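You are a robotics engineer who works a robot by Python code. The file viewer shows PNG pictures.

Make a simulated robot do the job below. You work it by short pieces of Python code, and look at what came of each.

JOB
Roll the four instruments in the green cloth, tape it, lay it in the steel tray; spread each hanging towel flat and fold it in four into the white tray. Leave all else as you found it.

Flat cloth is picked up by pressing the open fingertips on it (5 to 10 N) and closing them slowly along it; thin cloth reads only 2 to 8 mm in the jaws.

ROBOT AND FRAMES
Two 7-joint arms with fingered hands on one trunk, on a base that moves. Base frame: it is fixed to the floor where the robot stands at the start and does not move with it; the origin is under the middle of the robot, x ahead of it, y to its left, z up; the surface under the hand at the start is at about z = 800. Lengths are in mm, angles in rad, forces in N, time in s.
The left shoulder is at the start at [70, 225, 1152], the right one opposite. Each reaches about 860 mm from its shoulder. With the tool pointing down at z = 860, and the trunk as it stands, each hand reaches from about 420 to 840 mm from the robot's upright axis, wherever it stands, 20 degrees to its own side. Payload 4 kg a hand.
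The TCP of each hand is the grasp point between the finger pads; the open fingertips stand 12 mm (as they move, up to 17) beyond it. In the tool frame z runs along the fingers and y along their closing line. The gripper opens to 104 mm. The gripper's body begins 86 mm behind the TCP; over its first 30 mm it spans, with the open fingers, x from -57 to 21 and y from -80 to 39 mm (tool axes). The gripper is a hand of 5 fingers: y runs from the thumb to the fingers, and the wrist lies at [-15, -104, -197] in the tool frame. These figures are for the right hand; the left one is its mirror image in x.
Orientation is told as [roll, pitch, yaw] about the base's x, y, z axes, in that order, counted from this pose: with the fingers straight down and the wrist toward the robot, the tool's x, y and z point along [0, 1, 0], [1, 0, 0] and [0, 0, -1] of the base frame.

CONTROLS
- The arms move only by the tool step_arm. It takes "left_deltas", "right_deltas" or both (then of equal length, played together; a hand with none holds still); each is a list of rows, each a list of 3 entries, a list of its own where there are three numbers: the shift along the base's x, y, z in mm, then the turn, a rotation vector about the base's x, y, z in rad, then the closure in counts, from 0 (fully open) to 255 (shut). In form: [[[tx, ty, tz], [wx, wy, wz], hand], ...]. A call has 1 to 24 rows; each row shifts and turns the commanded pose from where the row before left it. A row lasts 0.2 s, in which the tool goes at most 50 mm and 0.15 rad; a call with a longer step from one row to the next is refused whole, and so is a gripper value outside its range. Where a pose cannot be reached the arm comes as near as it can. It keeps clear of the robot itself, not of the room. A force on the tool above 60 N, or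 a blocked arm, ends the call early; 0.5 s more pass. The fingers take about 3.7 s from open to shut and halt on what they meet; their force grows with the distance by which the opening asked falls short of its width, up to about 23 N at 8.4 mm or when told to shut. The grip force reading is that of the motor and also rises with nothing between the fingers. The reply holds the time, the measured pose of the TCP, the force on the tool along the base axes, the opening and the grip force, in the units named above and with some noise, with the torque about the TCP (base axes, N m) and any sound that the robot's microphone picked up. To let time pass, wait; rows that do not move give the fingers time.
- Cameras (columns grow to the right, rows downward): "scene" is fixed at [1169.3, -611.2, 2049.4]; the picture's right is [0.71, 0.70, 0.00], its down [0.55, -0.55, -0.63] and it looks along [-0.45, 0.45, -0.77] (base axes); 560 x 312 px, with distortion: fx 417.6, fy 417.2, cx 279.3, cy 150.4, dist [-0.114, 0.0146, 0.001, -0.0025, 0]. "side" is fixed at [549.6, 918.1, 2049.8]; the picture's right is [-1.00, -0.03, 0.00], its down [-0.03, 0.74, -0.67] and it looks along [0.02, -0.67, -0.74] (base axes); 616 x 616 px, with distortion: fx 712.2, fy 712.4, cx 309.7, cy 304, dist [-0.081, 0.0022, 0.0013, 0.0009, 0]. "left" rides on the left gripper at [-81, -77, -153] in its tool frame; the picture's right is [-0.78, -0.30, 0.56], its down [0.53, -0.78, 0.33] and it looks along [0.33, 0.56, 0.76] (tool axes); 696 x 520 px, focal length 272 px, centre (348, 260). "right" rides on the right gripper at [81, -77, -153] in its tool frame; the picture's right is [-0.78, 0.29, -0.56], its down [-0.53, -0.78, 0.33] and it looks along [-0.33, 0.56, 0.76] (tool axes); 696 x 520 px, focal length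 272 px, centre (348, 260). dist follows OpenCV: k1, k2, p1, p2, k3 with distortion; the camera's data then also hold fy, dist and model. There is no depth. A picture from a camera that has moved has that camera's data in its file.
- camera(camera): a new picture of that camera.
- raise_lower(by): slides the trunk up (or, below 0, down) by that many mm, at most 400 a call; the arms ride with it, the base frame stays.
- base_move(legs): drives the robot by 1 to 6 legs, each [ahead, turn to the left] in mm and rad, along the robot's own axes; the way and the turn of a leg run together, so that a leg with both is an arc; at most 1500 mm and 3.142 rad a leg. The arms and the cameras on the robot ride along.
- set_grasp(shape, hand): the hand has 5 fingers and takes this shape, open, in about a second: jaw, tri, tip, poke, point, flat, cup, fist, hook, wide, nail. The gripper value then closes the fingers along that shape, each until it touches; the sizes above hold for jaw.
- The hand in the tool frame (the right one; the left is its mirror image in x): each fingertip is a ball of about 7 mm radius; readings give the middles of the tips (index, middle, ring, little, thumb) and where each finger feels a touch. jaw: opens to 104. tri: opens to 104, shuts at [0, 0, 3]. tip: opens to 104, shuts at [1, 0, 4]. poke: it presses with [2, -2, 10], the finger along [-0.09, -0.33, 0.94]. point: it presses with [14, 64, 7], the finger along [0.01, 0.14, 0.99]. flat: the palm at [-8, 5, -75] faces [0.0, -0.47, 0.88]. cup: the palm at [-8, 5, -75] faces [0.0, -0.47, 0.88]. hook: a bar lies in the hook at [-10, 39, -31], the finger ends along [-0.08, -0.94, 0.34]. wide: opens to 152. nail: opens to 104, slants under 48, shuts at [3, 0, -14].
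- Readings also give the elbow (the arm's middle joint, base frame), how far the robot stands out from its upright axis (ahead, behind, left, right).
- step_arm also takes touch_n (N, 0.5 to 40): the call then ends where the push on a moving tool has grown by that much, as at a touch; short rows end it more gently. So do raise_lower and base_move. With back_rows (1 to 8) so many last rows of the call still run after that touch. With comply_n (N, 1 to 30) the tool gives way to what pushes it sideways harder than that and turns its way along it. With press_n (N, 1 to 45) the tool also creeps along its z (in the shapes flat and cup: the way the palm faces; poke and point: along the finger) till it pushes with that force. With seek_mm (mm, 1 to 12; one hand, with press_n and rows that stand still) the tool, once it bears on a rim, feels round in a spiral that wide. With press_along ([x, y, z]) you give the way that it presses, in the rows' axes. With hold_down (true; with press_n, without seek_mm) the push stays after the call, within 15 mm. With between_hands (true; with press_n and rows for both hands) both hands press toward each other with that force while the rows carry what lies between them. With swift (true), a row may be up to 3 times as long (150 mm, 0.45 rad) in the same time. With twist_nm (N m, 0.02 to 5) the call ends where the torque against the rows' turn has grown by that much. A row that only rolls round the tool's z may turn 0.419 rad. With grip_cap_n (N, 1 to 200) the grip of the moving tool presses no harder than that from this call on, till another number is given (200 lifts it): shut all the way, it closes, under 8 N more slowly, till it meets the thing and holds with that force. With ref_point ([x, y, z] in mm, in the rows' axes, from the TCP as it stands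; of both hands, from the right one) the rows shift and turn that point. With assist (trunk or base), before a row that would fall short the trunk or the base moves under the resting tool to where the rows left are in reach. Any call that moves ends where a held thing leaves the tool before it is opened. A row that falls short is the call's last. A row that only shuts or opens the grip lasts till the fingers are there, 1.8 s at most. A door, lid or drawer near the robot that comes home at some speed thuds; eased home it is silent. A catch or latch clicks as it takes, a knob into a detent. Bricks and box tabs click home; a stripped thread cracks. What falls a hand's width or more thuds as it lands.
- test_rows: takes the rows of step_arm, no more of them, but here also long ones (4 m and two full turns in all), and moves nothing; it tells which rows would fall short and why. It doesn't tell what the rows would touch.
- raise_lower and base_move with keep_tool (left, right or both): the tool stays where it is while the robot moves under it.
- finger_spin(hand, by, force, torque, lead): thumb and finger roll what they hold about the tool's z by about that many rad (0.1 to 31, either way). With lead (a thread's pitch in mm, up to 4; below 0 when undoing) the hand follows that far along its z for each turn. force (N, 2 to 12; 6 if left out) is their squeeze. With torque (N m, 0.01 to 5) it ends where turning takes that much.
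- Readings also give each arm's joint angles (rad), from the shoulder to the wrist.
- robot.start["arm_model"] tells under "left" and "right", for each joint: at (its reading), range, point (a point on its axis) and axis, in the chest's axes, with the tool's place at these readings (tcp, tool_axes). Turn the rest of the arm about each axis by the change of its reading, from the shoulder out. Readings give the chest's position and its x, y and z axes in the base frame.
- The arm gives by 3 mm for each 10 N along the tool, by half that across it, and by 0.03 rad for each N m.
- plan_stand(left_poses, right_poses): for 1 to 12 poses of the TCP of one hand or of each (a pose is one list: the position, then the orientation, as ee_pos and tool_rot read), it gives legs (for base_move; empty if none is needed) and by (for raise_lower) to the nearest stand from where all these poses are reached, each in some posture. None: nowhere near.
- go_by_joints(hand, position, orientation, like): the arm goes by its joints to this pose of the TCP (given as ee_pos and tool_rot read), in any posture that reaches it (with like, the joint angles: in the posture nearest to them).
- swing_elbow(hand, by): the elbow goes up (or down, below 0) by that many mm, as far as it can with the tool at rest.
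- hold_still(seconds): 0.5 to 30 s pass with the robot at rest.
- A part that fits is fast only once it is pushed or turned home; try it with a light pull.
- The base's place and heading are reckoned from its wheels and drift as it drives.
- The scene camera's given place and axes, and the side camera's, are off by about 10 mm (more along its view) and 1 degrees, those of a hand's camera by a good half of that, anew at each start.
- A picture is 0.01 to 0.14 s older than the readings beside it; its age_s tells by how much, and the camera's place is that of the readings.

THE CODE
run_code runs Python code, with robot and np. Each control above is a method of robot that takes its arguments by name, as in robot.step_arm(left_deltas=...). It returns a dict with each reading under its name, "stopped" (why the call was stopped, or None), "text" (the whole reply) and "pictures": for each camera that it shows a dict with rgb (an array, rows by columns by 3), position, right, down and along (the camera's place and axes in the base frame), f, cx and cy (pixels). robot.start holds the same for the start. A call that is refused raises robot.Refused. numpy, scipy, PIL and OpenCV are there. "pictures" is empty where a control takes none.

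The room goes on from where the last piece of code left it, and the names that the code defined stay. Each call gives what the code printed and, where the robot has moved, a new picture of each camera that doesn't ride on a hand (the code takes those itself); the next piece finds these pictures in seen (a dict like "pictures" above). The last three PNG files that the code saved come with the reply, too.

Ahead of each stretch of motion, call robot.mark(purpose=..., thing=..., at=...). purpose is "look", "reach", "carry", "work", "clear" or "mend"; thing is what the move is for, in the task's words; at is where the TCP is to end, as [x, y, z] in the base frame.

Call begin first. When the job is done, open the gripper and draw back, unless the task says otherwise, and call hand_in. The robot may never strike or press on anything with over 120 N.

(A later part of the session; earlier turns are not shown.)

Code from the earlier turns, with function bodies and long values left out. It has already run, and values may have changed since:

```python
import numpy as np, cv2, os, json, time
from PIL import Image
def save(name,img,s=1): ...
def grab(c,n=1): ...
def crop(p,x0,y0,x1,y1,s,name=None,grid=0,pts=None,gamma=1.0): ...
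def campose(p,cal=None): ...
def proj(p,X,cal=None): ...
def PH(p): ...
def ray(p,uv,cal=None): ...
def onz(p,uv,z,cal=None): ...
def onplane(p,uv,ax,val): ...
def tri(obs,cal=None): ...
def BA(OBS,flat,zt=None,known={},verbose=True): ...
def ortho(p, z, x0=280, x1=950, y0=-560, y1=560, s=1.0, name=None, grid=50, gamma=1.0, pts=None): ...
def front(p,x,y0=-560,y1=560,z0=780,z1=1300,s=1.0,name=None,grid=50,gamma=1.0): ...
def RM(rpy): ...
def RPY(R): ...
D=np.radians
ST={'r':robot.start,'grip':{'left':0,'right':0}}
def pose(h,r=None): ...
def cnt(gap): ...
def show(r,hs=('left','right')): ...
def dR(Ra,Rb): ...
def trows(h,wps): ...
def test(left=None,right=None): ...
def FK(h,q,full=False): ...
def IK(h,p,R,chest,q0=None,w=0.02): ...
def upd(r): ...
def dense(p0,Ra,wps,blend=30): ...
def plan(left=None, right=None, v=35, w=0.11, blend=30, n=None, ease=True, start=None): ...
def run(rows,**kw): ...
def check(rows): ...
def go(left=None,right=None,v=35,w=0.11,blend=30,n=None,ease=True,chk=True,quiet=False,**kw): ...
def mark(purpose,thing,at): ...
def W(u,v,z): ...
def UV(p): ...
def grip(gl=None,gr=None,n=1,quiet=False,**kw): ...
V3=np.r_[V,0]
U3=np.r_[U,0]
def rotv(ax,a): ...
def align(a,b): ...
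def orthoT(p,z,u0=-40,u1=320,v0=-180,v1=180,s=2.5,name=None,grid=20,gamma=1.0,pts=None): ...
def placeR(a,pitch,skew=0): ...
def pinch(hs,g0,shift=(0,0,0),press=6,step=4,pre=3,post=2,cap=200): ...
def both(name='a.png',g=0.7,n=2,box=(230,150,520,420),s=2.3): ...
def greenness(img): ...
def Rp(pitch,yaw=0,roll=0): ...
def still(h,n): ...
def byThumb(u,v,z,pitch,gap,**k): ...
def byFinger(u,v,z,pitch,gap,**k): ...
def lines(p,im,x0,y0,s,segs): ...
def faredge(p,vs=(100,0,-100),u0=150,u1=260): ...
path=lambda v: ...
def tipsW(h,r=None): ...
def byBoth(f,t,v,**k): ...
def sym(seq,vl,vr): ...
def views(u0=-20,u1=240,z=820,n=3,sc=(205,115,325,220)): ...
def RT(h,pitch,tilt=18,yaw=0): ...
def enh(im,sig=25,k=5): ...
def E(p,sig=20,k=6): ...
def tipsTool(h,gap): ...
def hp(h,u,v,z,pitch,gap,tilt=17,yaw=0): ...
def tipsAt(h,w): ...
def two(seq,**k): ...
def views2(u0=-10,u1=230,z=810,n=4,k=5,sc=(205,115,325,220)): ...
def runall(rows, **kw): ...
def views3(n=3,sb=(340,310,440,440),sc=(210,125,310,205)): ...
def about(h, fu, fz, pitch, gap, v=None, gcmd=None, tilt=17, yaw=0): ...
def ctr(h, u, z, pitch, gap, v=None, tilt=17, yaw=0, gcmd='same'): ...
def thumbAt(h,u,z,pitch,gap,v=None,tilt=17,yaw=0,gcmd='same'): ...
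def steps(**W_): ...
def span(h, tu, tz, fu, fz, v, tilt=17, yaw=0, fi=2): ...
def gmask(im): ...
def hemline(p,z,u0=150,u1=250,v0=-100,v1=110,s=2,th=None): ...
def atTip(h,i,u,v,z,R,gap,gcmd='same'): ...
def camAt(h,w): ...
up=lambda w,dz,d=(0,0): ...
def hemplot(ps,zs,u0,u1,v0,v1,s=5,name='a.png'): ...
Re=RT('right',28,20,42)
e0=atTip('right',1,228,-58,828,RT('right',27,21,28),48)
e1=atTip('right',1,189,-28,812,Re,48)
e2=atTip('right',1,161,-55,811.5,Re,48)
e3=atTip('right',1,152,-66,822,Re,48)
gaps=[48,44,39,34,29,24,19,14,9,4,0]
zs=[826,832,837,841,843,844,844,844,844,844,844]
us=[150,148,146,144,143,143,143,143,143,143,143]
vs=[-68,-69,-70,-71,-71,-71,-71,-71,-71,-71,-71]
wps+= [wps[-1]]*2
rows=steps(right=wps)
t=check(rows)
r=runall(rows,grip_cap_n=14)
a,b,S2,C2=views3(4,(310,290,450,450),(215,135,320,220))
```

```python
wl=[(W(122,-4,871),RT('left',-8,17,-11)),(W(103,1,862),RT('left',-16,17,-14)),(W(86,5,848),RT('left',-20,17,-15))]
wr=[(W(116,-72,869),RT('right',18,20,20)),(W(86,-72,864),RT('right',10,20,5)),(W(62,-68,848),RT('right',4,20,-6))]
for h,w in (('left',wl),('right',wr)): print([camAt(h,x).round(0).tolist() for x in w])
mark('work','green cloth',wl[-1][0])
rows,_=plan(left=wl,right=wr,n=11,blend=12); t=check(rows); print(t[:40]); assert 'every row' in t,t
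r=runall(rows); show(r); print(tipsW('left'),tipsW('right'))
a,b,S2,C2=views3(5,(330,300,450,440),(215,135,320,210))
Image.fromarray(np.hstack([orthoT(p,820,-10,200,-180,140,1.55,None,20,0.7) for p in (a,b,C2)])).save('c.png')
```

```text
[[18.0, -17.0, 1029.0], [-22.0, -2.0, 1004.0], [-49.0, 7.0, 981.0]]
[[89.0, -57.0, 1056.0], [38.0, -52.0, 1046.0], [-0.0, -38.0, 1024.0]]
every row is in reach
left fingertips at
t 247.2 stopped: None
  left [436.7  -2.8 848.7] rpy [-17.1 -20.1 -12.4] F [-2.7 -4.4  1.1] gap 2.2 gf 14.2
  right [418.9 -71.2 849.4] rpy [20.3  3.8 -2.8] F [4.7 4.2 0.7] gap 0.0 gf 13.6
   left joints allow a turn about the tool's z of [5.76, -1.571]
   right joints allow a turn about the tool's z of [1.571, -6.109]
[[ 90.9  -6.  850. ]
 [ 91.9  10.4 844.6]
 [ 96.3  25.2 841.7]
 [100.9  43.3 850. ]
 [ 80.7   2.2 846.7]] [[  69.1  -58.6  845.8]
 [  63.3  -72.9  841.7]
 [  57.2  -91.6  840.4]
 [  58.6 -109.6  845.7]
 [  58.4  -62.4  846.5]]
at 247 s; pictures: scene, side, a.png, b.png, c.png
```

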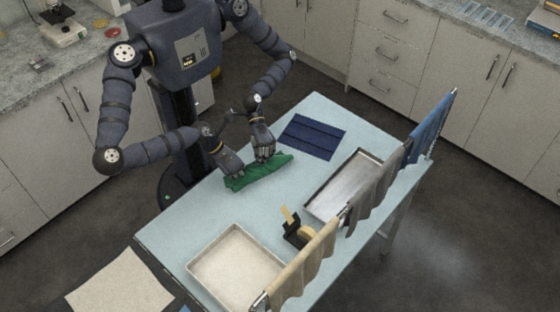

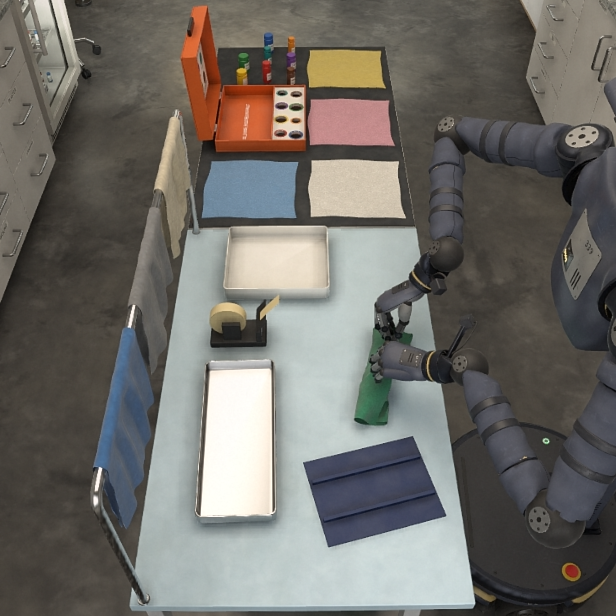

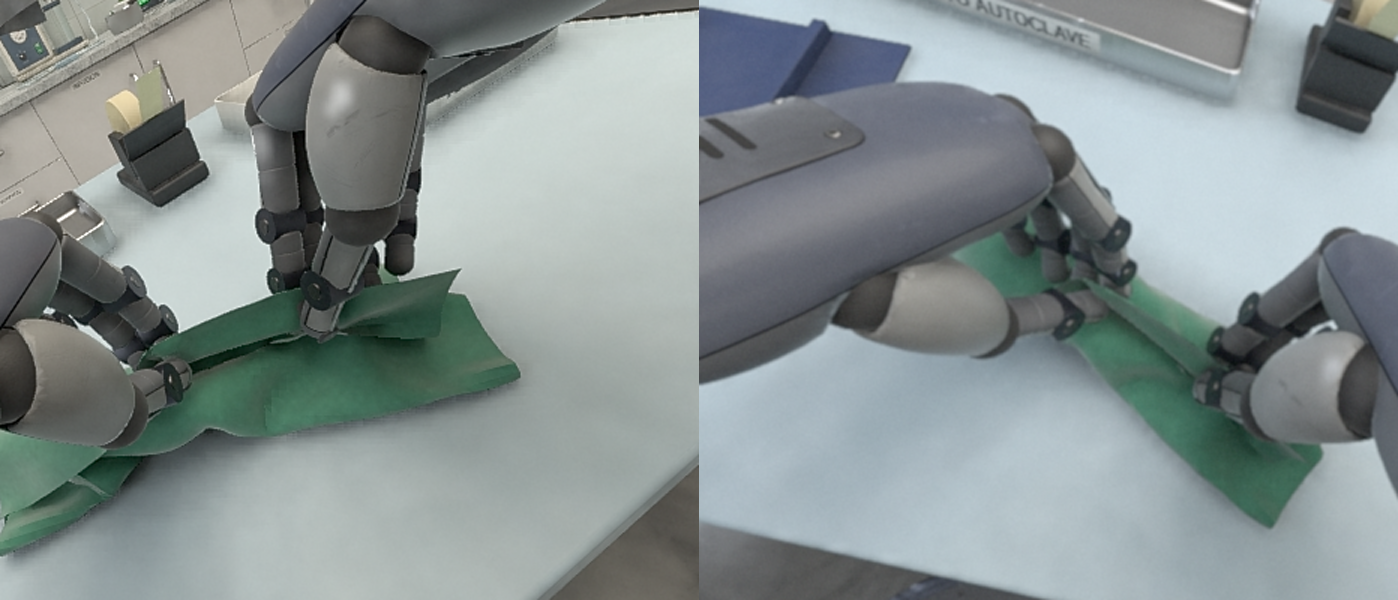

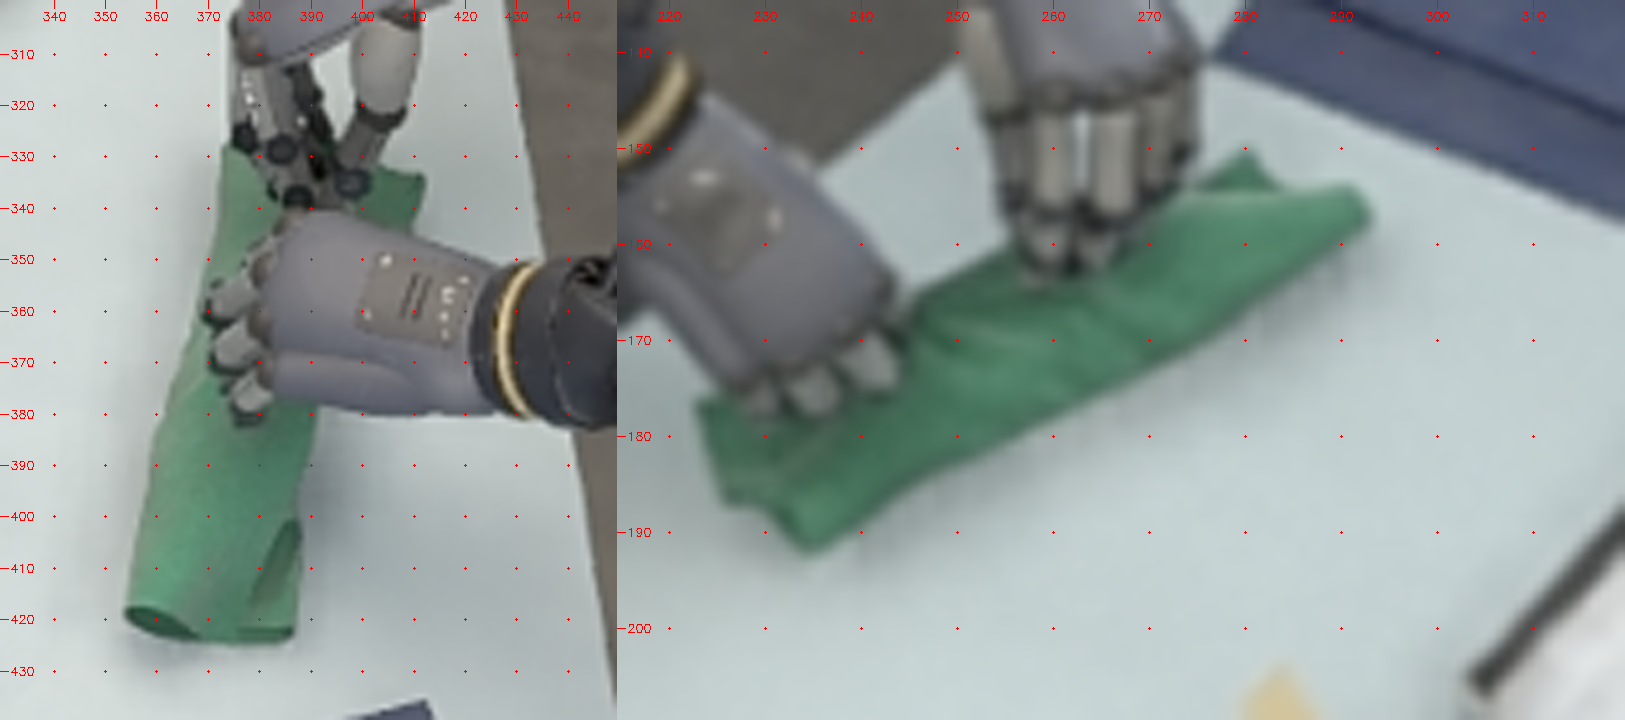

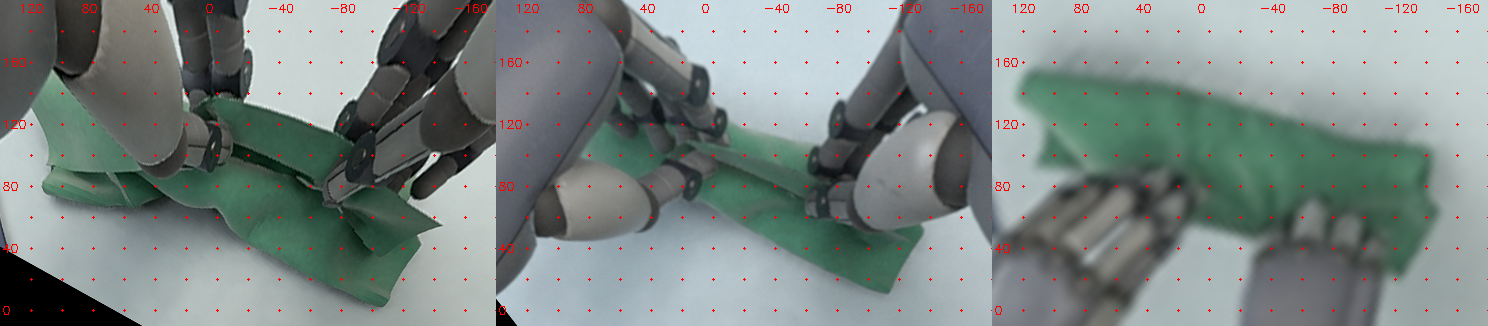

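```python
RL=RT('left',-20,17,-15); RR=RT('right',4,20,-8)
seq=[(0,0,-2,3,0),(0,0,-4,8,8),(0,0,-5,14,14),(0,0,-6,20,20),(0,0,-6,26,26),(-4,1,-6,28,28),(-8,2,-6.5,28,28),(-12,3,-7,28,28)]
wl=[atTip('left',1,92+du,8+dv,844+dz,RL,g,gc) for du,dv,dz,g,gc in seq]
wr=[atTip('right',1,66+du,-72+dv,843+dz,RR,g,gc) for du,dv,dz,g,gc in seq]
mark('work','green cloth',wl[-1][0])
rows=steps(left=wl,right=wr); t=check(rows); assert 'every row' in t,t
r=runall(rows); show(r); print(tipsW('left'),tipsW('right'))
a,b,S2,C2=views3(5,(330,300,450,440),(215,135,320,210))
```

```text
t 249.5 stopped: None
  left [411.6   4.9 835.4] rpy [-16.6 -20.  -11.7] F [ 0.1  0.3 -0.2] gap 27.6 gf 0.1
  right [391.4 -67.1 843.3] rpy [19.7  4.1 -5.1] F [ 1.  -1.  -0.9] gap 28.8 gf 0.1
   left joints allow a turn about the tool's z of [5.76, -1.571]
   right joints allow a turn about the tool's z of [1.571, -6.109]
[[ 77.3  -0.6 840.6]
 [ 83.   14.  835.4]
 [ 87.7  30.5 835.6]
 [ 91.1  48.3 843.3]
 [ 40.   15.4 825.5]] [[  57.2  -56.5  840.2]
 [  53.7  -71.   834.5]
 [  50.6  -88.5  832.3]
 [  52.3 -107.   838.5]
 [  13.2  -55.8  842.7]]
at 249 s; pictures: scene, side, a.png, b.png
```

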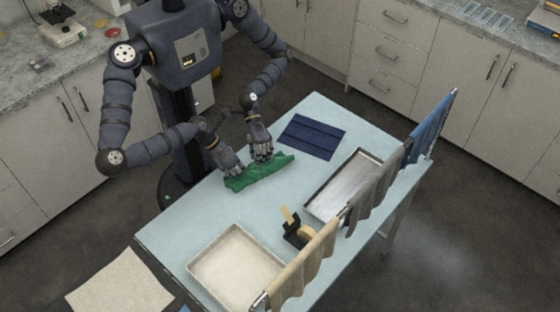

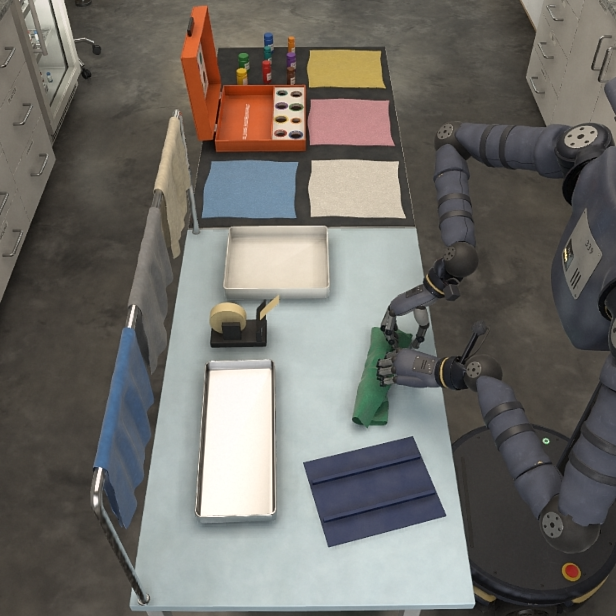

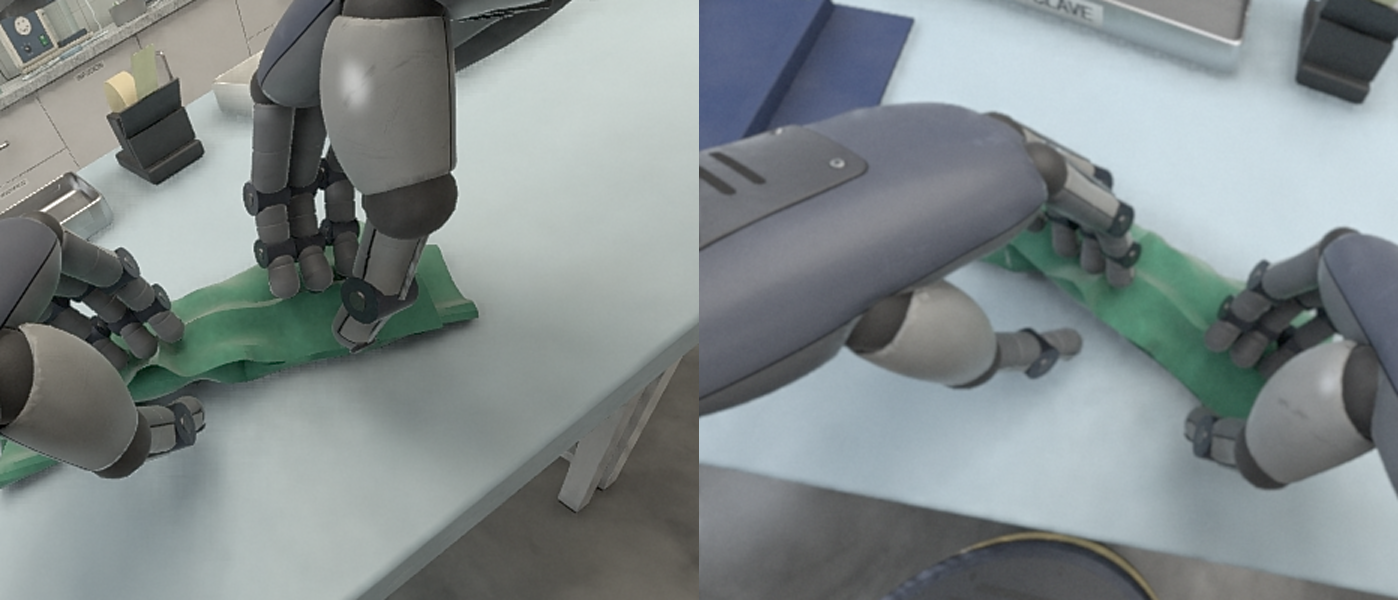

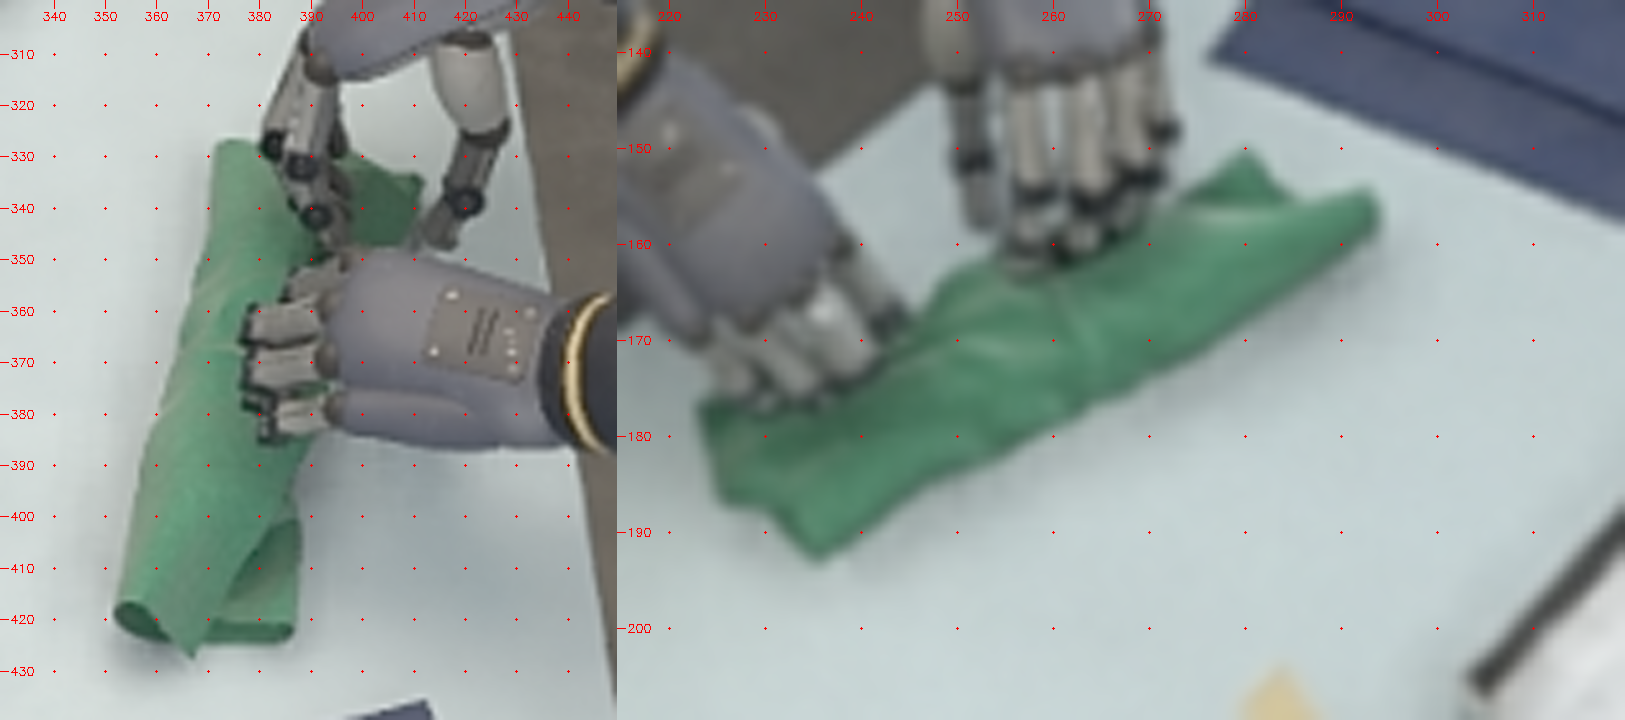

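```python
a=grab('left',10); b=grab('right',10); S2=grab('side',8); C2=grab('scene',12)
crop(a,215,200,565,400,4.2,'a.png',0,None,0.6)
crop(b,160,180,400,360,5,'b.png',0,None,0.6)
Image.fromarray(np.vstack([orthoT(p,820,-10,170,-160,140,2.2,None,20,0.7) for p in (b,S2,C2)])).save('c.png')
```

```text
at 249 s; pictures: a.png, b.png, c.png
```

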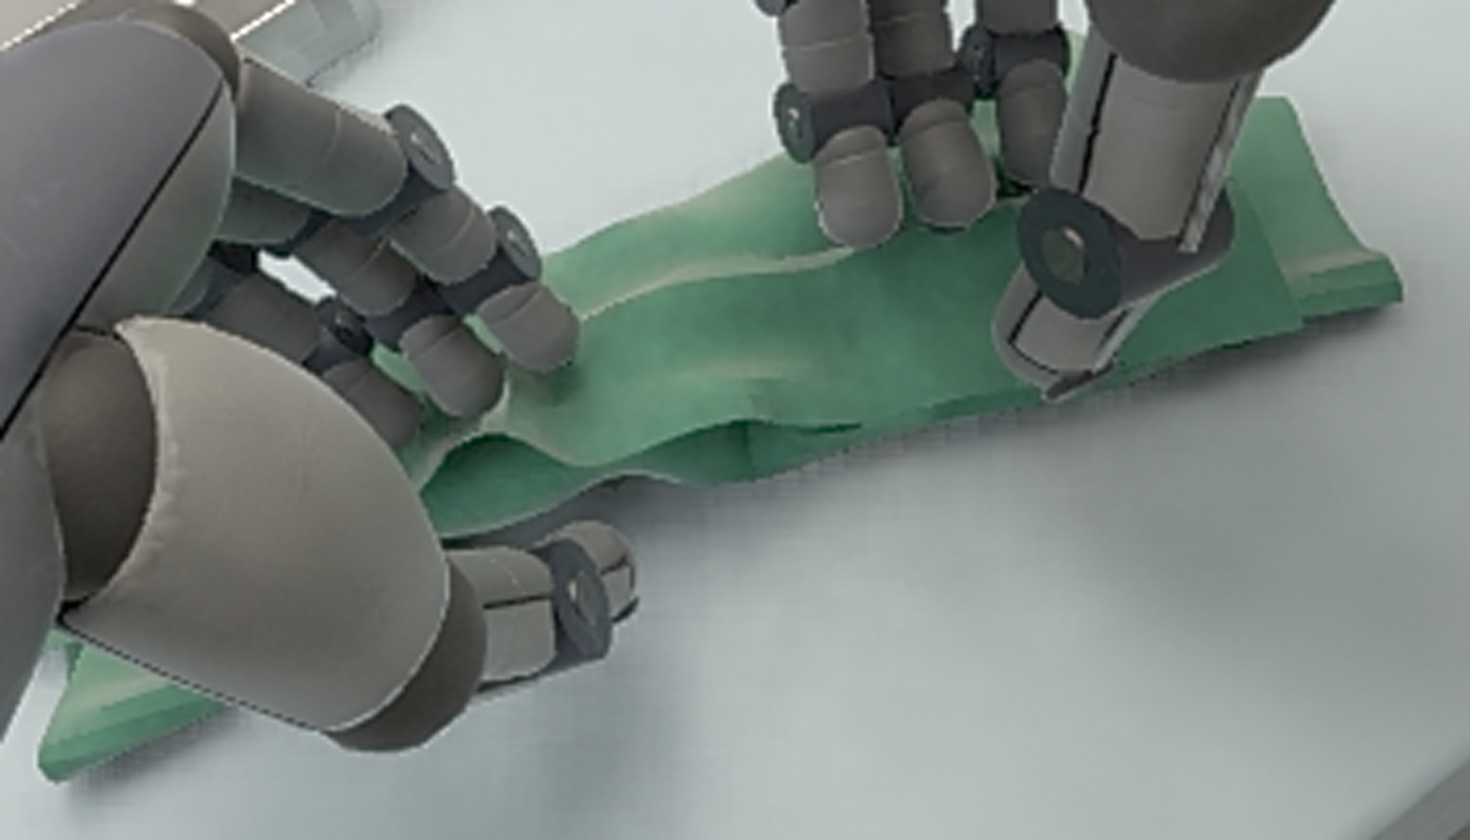

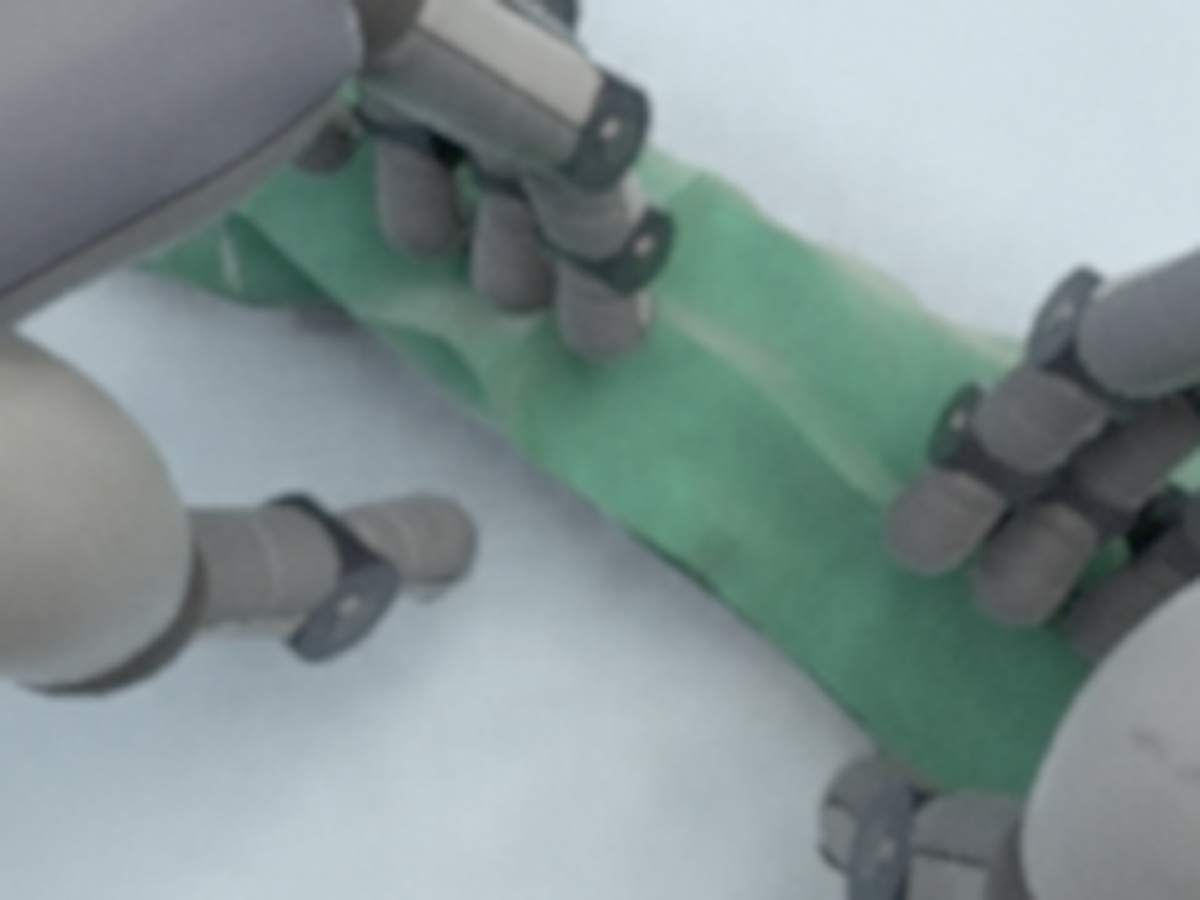

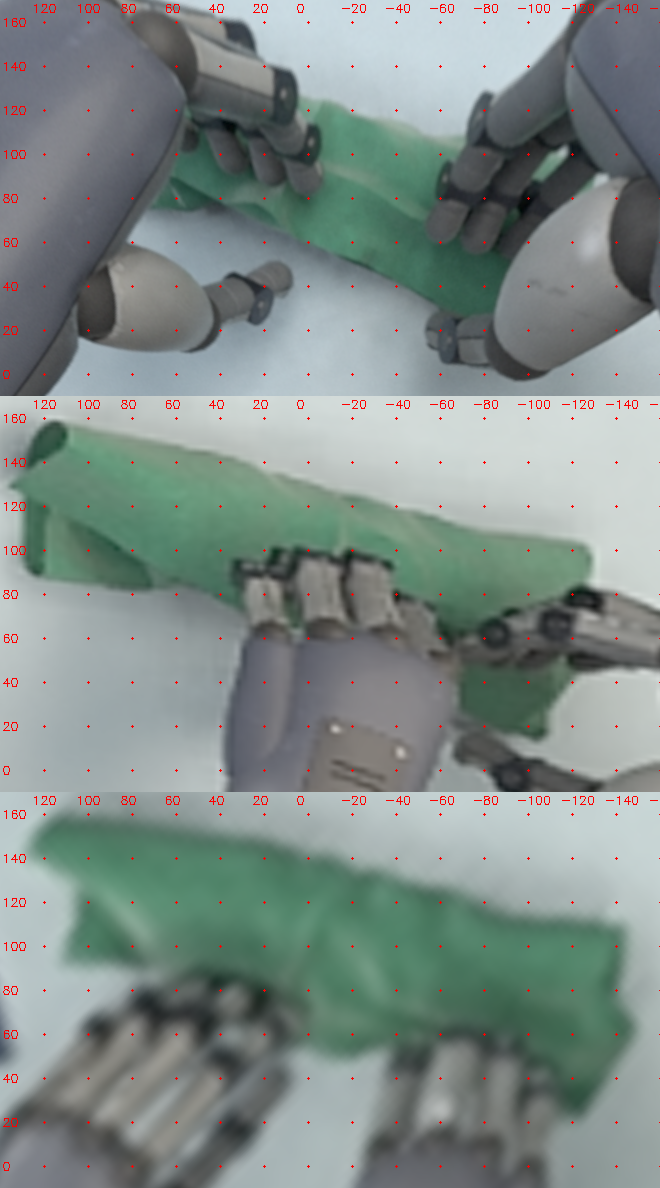

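```python
RL=RT('left',0,15,-15); RR=RT('right',24,17,-14)
nrm=np.array([np.cos(D(-15)),np.sin(D(-15))]); N3=nrm[0]*U3+nrm[1]*V3
wl=[atTip('left',1,88,12,843,RT('left',-10,16,-15),28),atTip('left',1,95,11,839,RL,28)]
wr=[atTip('right',1,63,-73,842,RT('right',14,19,-11),28),atTip('right',1,74,-76,838,RR,28)]
print(camAt('left',wl[-1]),camAt('right',wr[-1]))
mark('work','green cloth',wl[-1][0]+20*N3)
rows,_=plan(left=wl,right=wr,n=5,blend=5); t=check(rows); assert 'every row' in t,t
r=runall(rows); show(r)
rows={h:still(h,6) for h in ('left','right')}
r=run(rows,press_n=4,press_along=[0,0,-1]); show(r); print(tipsW('left'),tipsW('right'))
a,b,S2,C2=views3(4,(330,300,450,440),(215,135,320,210))
```

```text
[ -12.1   -9.9 1014.2] [  67.   -31.2 1039.3]
t 251.0 stopped: None
  left [424.3   1.6 846.1] rpy [-14.9   0.1 -11.8] F [-1.8  1.4 -0.2] gap 27.6 gf 0.0
  right [417.1 -69.5 853.4] rpy [ 17.1  24.1 -10.8] F [-1.   1.4  1.6] gap 29.0 gf 0.0
   left joints allow a turn about the tool's z of [1.047, -1.047]
   right joints allow a turn about the tool's z of [1.745, -0.873]
t 252.3 stopped: None
  left [424.8   1.9 838.8] rpy [-14.9   0.  -11.8] F [-1.2  2.6  2.3] gap 27.6 gf 0.0
  right [416.6 -69.1 849.6] rpy [ 17.   24.  -10.7] F [-0.2 -0.2  2. ] gap 29.0 gf 0.0
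   left_mean force [-0.93, 1.42, 1.06]
   right_mean force [-0.51, 0.26, 1.37]
   left joints allow a turn about the tool's z of [1.047, -1.047]
   right joints allow a turn about the tool's z of [1.745, -0.873]
[[ 90.8  -4.4 836.4]
 [ 94.8  10.8 831.4]
 [ 99.6  27.3 831.9]
 [105.5  44.1 840.2]
 [ 50.9  12.4 836.2]] [[  80.   -61.5  839.1]
 [  73.6  -75.5  834.9]
 [  68.4  -92.6  833.8]
 [  70.5 -111.4  838.9]
 [  39.8  -57.4  856.5]]
at 252 s; pictures: scene, side, a.png, b.png
```

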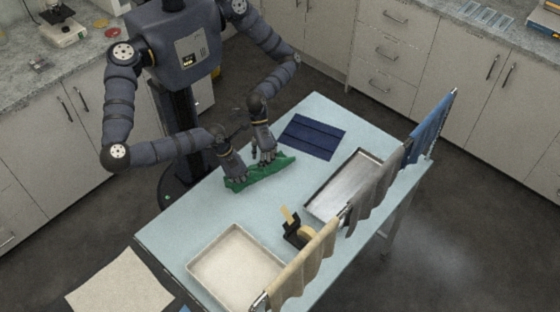

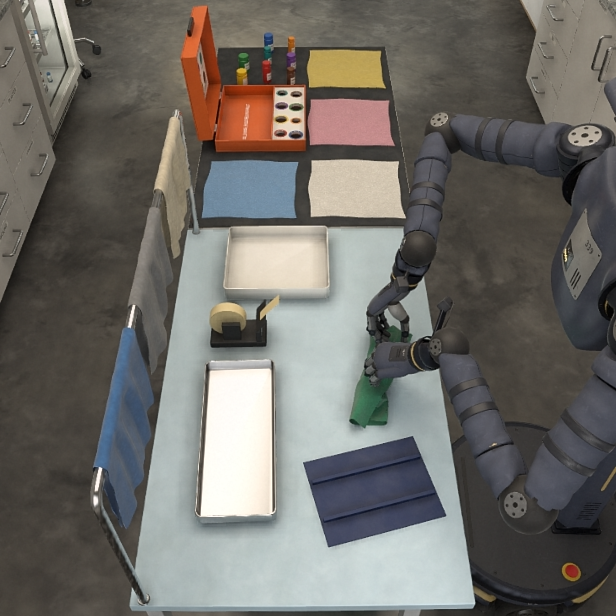

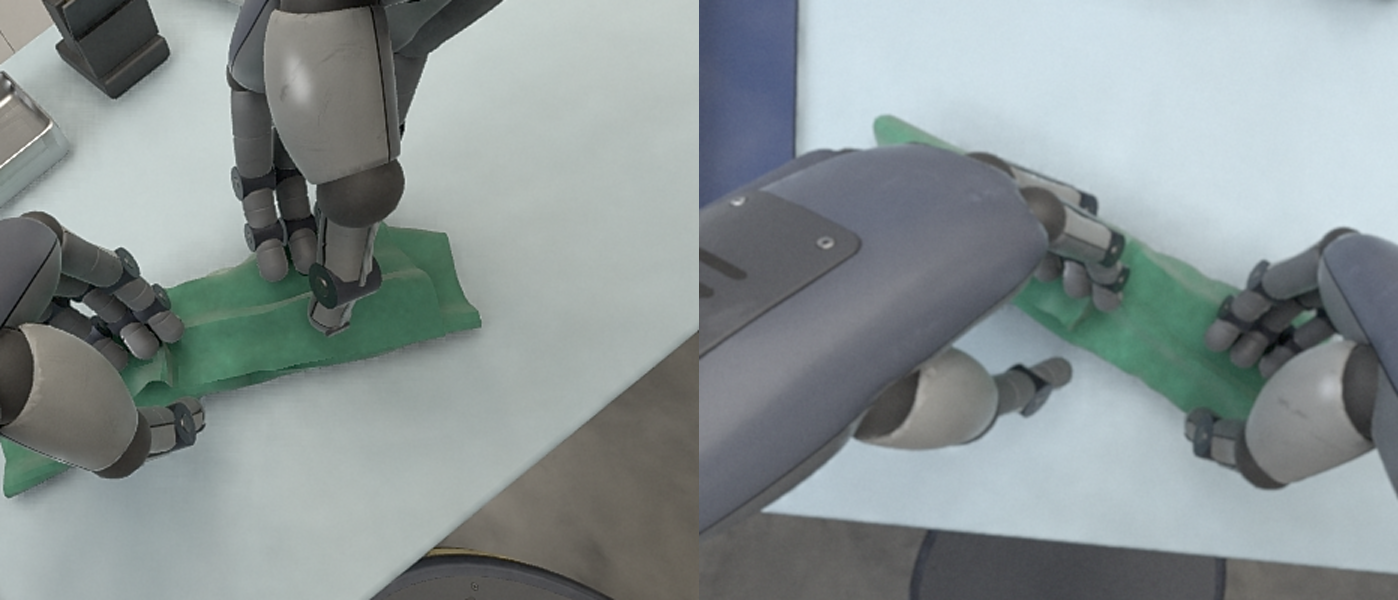

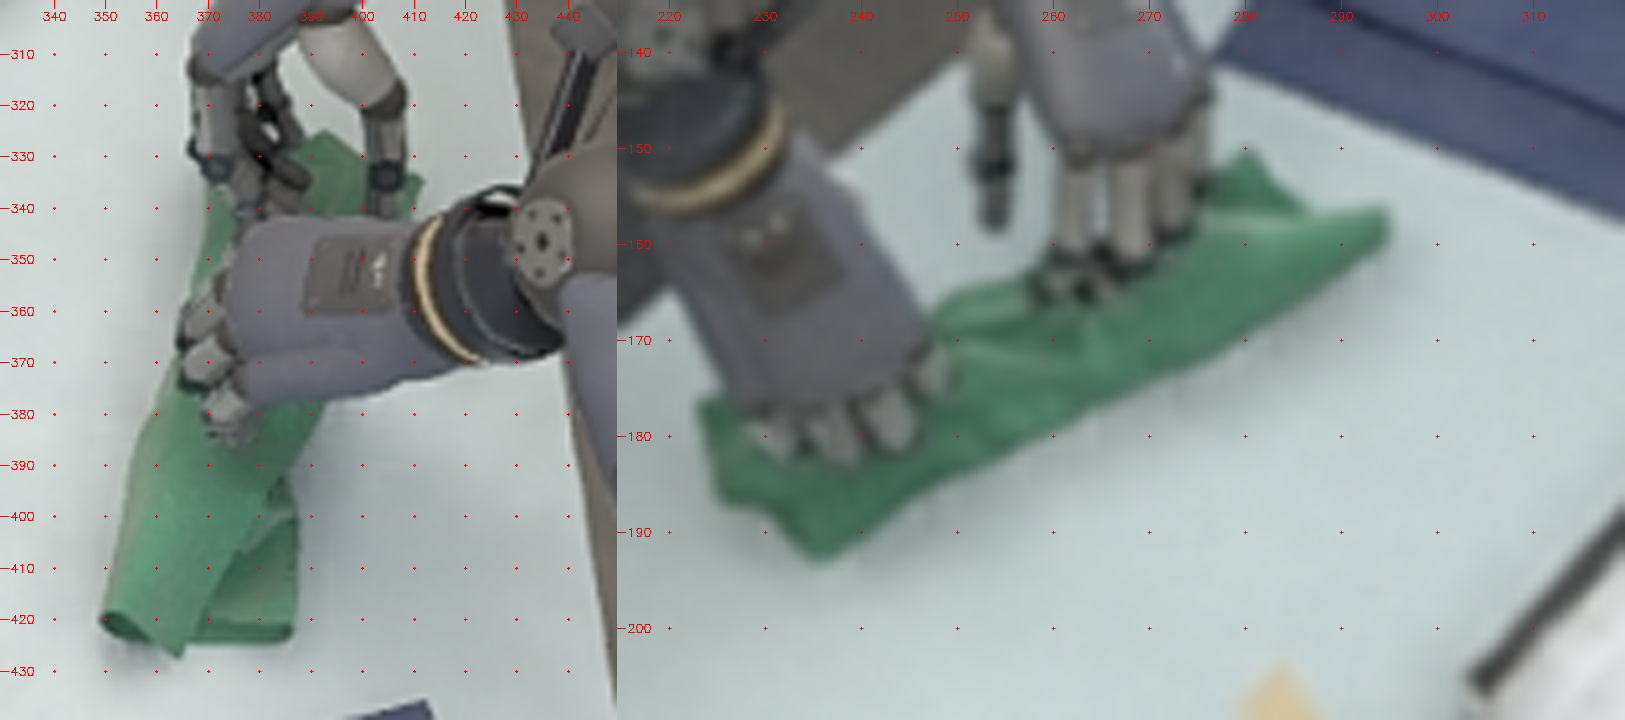

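```python
rows={h:still(h,2)+[[list(20/8*N3),[0,0,0],ST['grip'][h]]]*8 for h in ('left','right')}
r=run(rows,press_n=5,press_along=[0,0,-1]); show(r); print(tipsW('left'),tipsW('right'))
a,b,S2,C2=views3(5,(330,300,450,440),(215,135,320,210))
crop(a,215,200,585,410,4.0,'c.png',0,None,0.6)
```

```text
t 254.7 stopped: None
  left [443.6  -2.4 833.9] rpy [-14.9  -0.2 -11.8] F [-3.7  2.4  4. ] gap 27.8 gf 0.0
  right [435.1 -73.4 845.5] rpy [ 17.   23.9 -10.8] F [-3.6  1.   4.8] gap 28.4 gf 0.1
   left joints allow a turn about the tool's z of [1.047, -1.047]
   right joints allow a turn about the tool's z of [1.92, -0.873]
[[109.4  -9.7 831.6]
 [113.4   5.5 826.6]
 [118.   22.6 827.1]
 [124.1  38.8 835.4]
 [ 69.5   7.  831.2]] [[  98.3  -66.9  835. ]
 [  91.4  -80.9  831.4]
 [  86.6  -97.9  829.7]
 [  88.7 -116.7  834.8]
 [  58.   -62.7  852.4]]
at 255 s; pictures: scene, side, a.png, b.png, c.png
```

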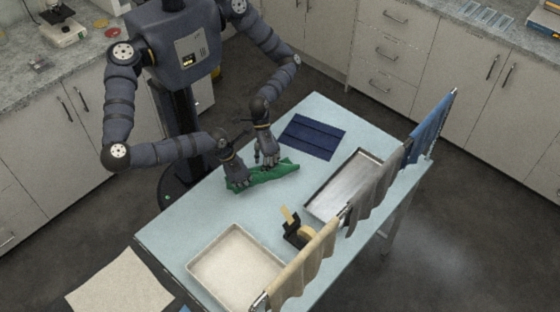

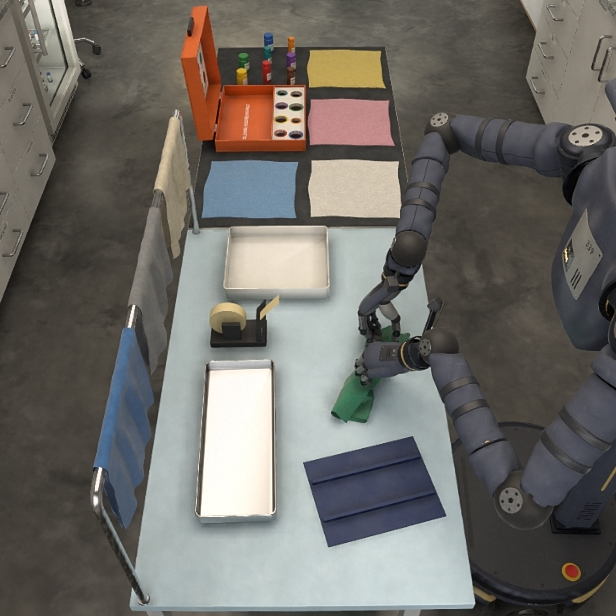

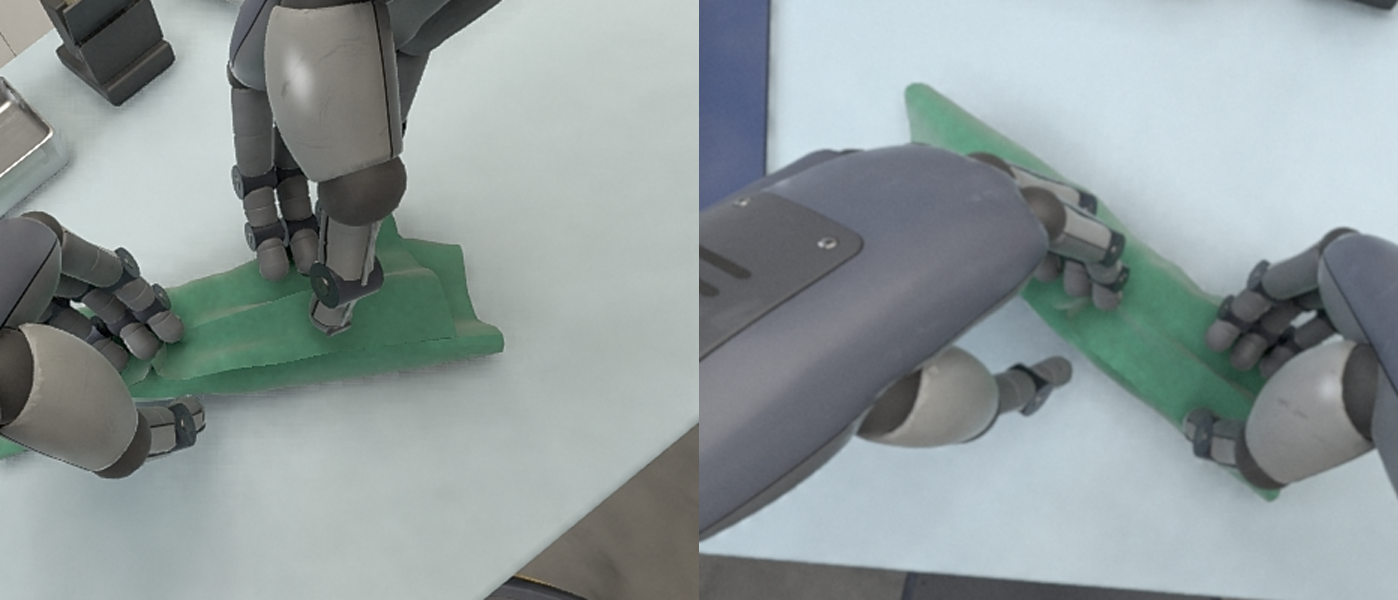

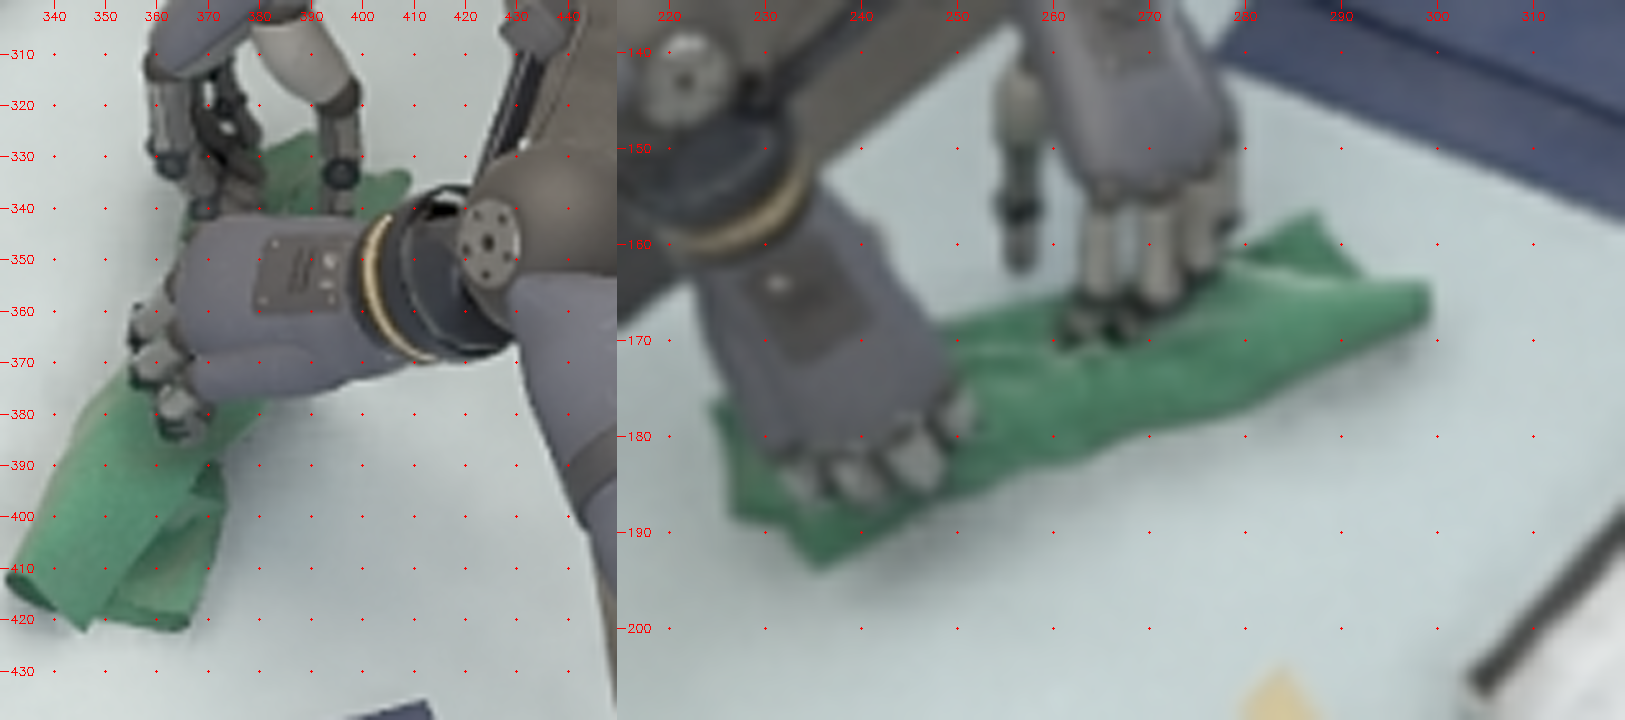

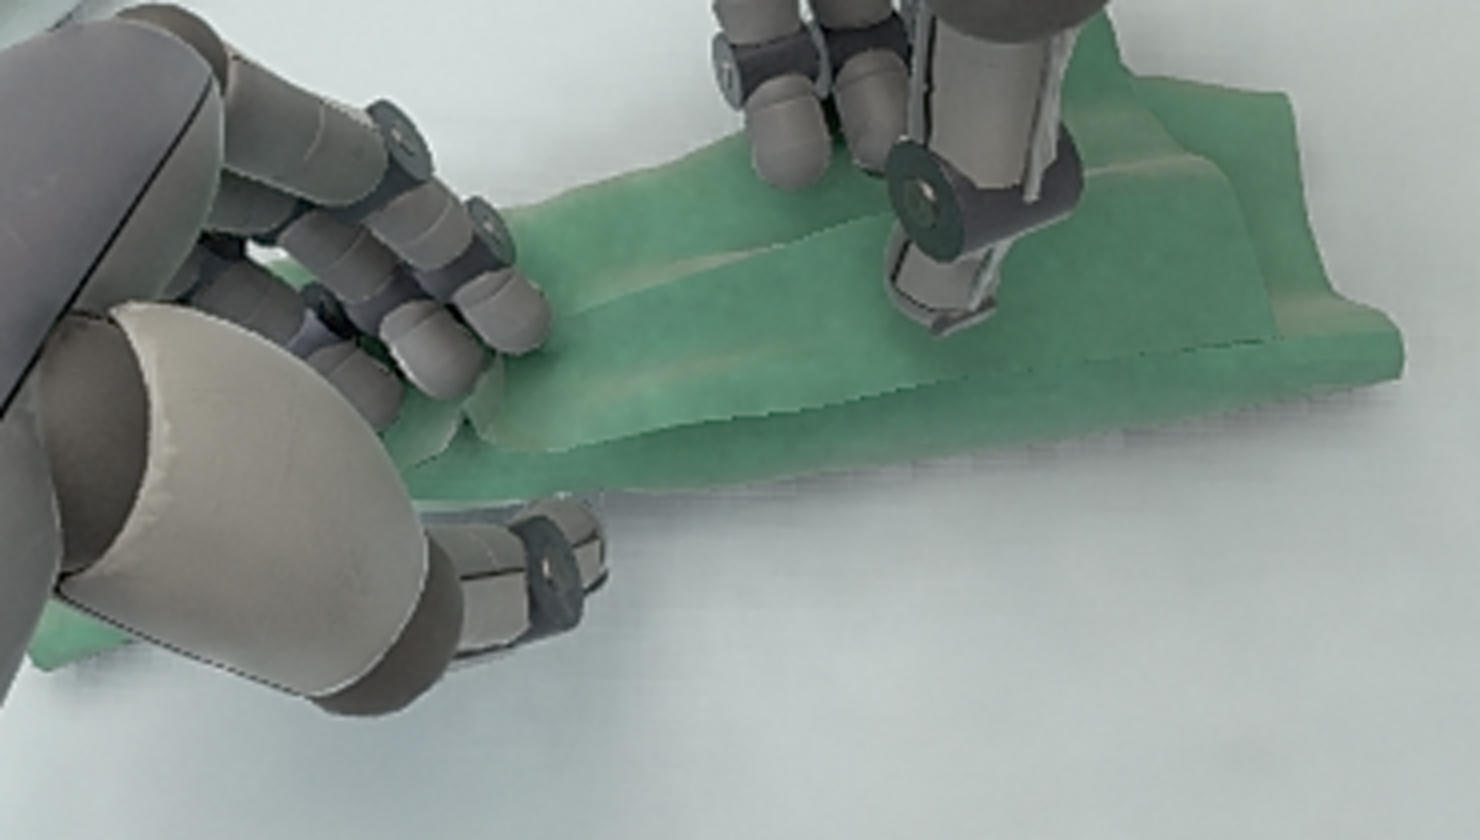

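```python
a=grab('left',10); b=grab('right',10); S2=grab('side',8); C2=grab('scene',12)
def enh(im,k=3.0):
    im=im.astype(np.float32); g=cv2.GaussianBlur(im,(0,0),12); return np.clip(im+k*(cv2.GaussianBlur(im,(0,0),1.2)-g)*(gmask(im)>0.1)[...,None]*(gmask(g)>0.09)[...,None],0,255).astype(np.uint8)
i1=np.hstack([orthoT(p,815,0,200,-160,140,2.4,None,20,0.7) for p in (a,b)]); i2=np.hstack([orthoT(p,815,0,200,-160,140,2.4,None,20,0.7) for p in (S2,C2)])
Image.fromarray(np.vstack([i1,i2])).save('a.png')
Image.fromarray(enh(crop(b,180,180,420,420,4.5,None,0,None,0.7),1.5)).save('b.png')
print(UV(campose(a)[0]),UV(campose(b)[0]))
```

```text
[   2.1  -17.5 1003.3] [  89.3  -38.2 1038.2]
at 255 s; pictures: a.png, b.png
```

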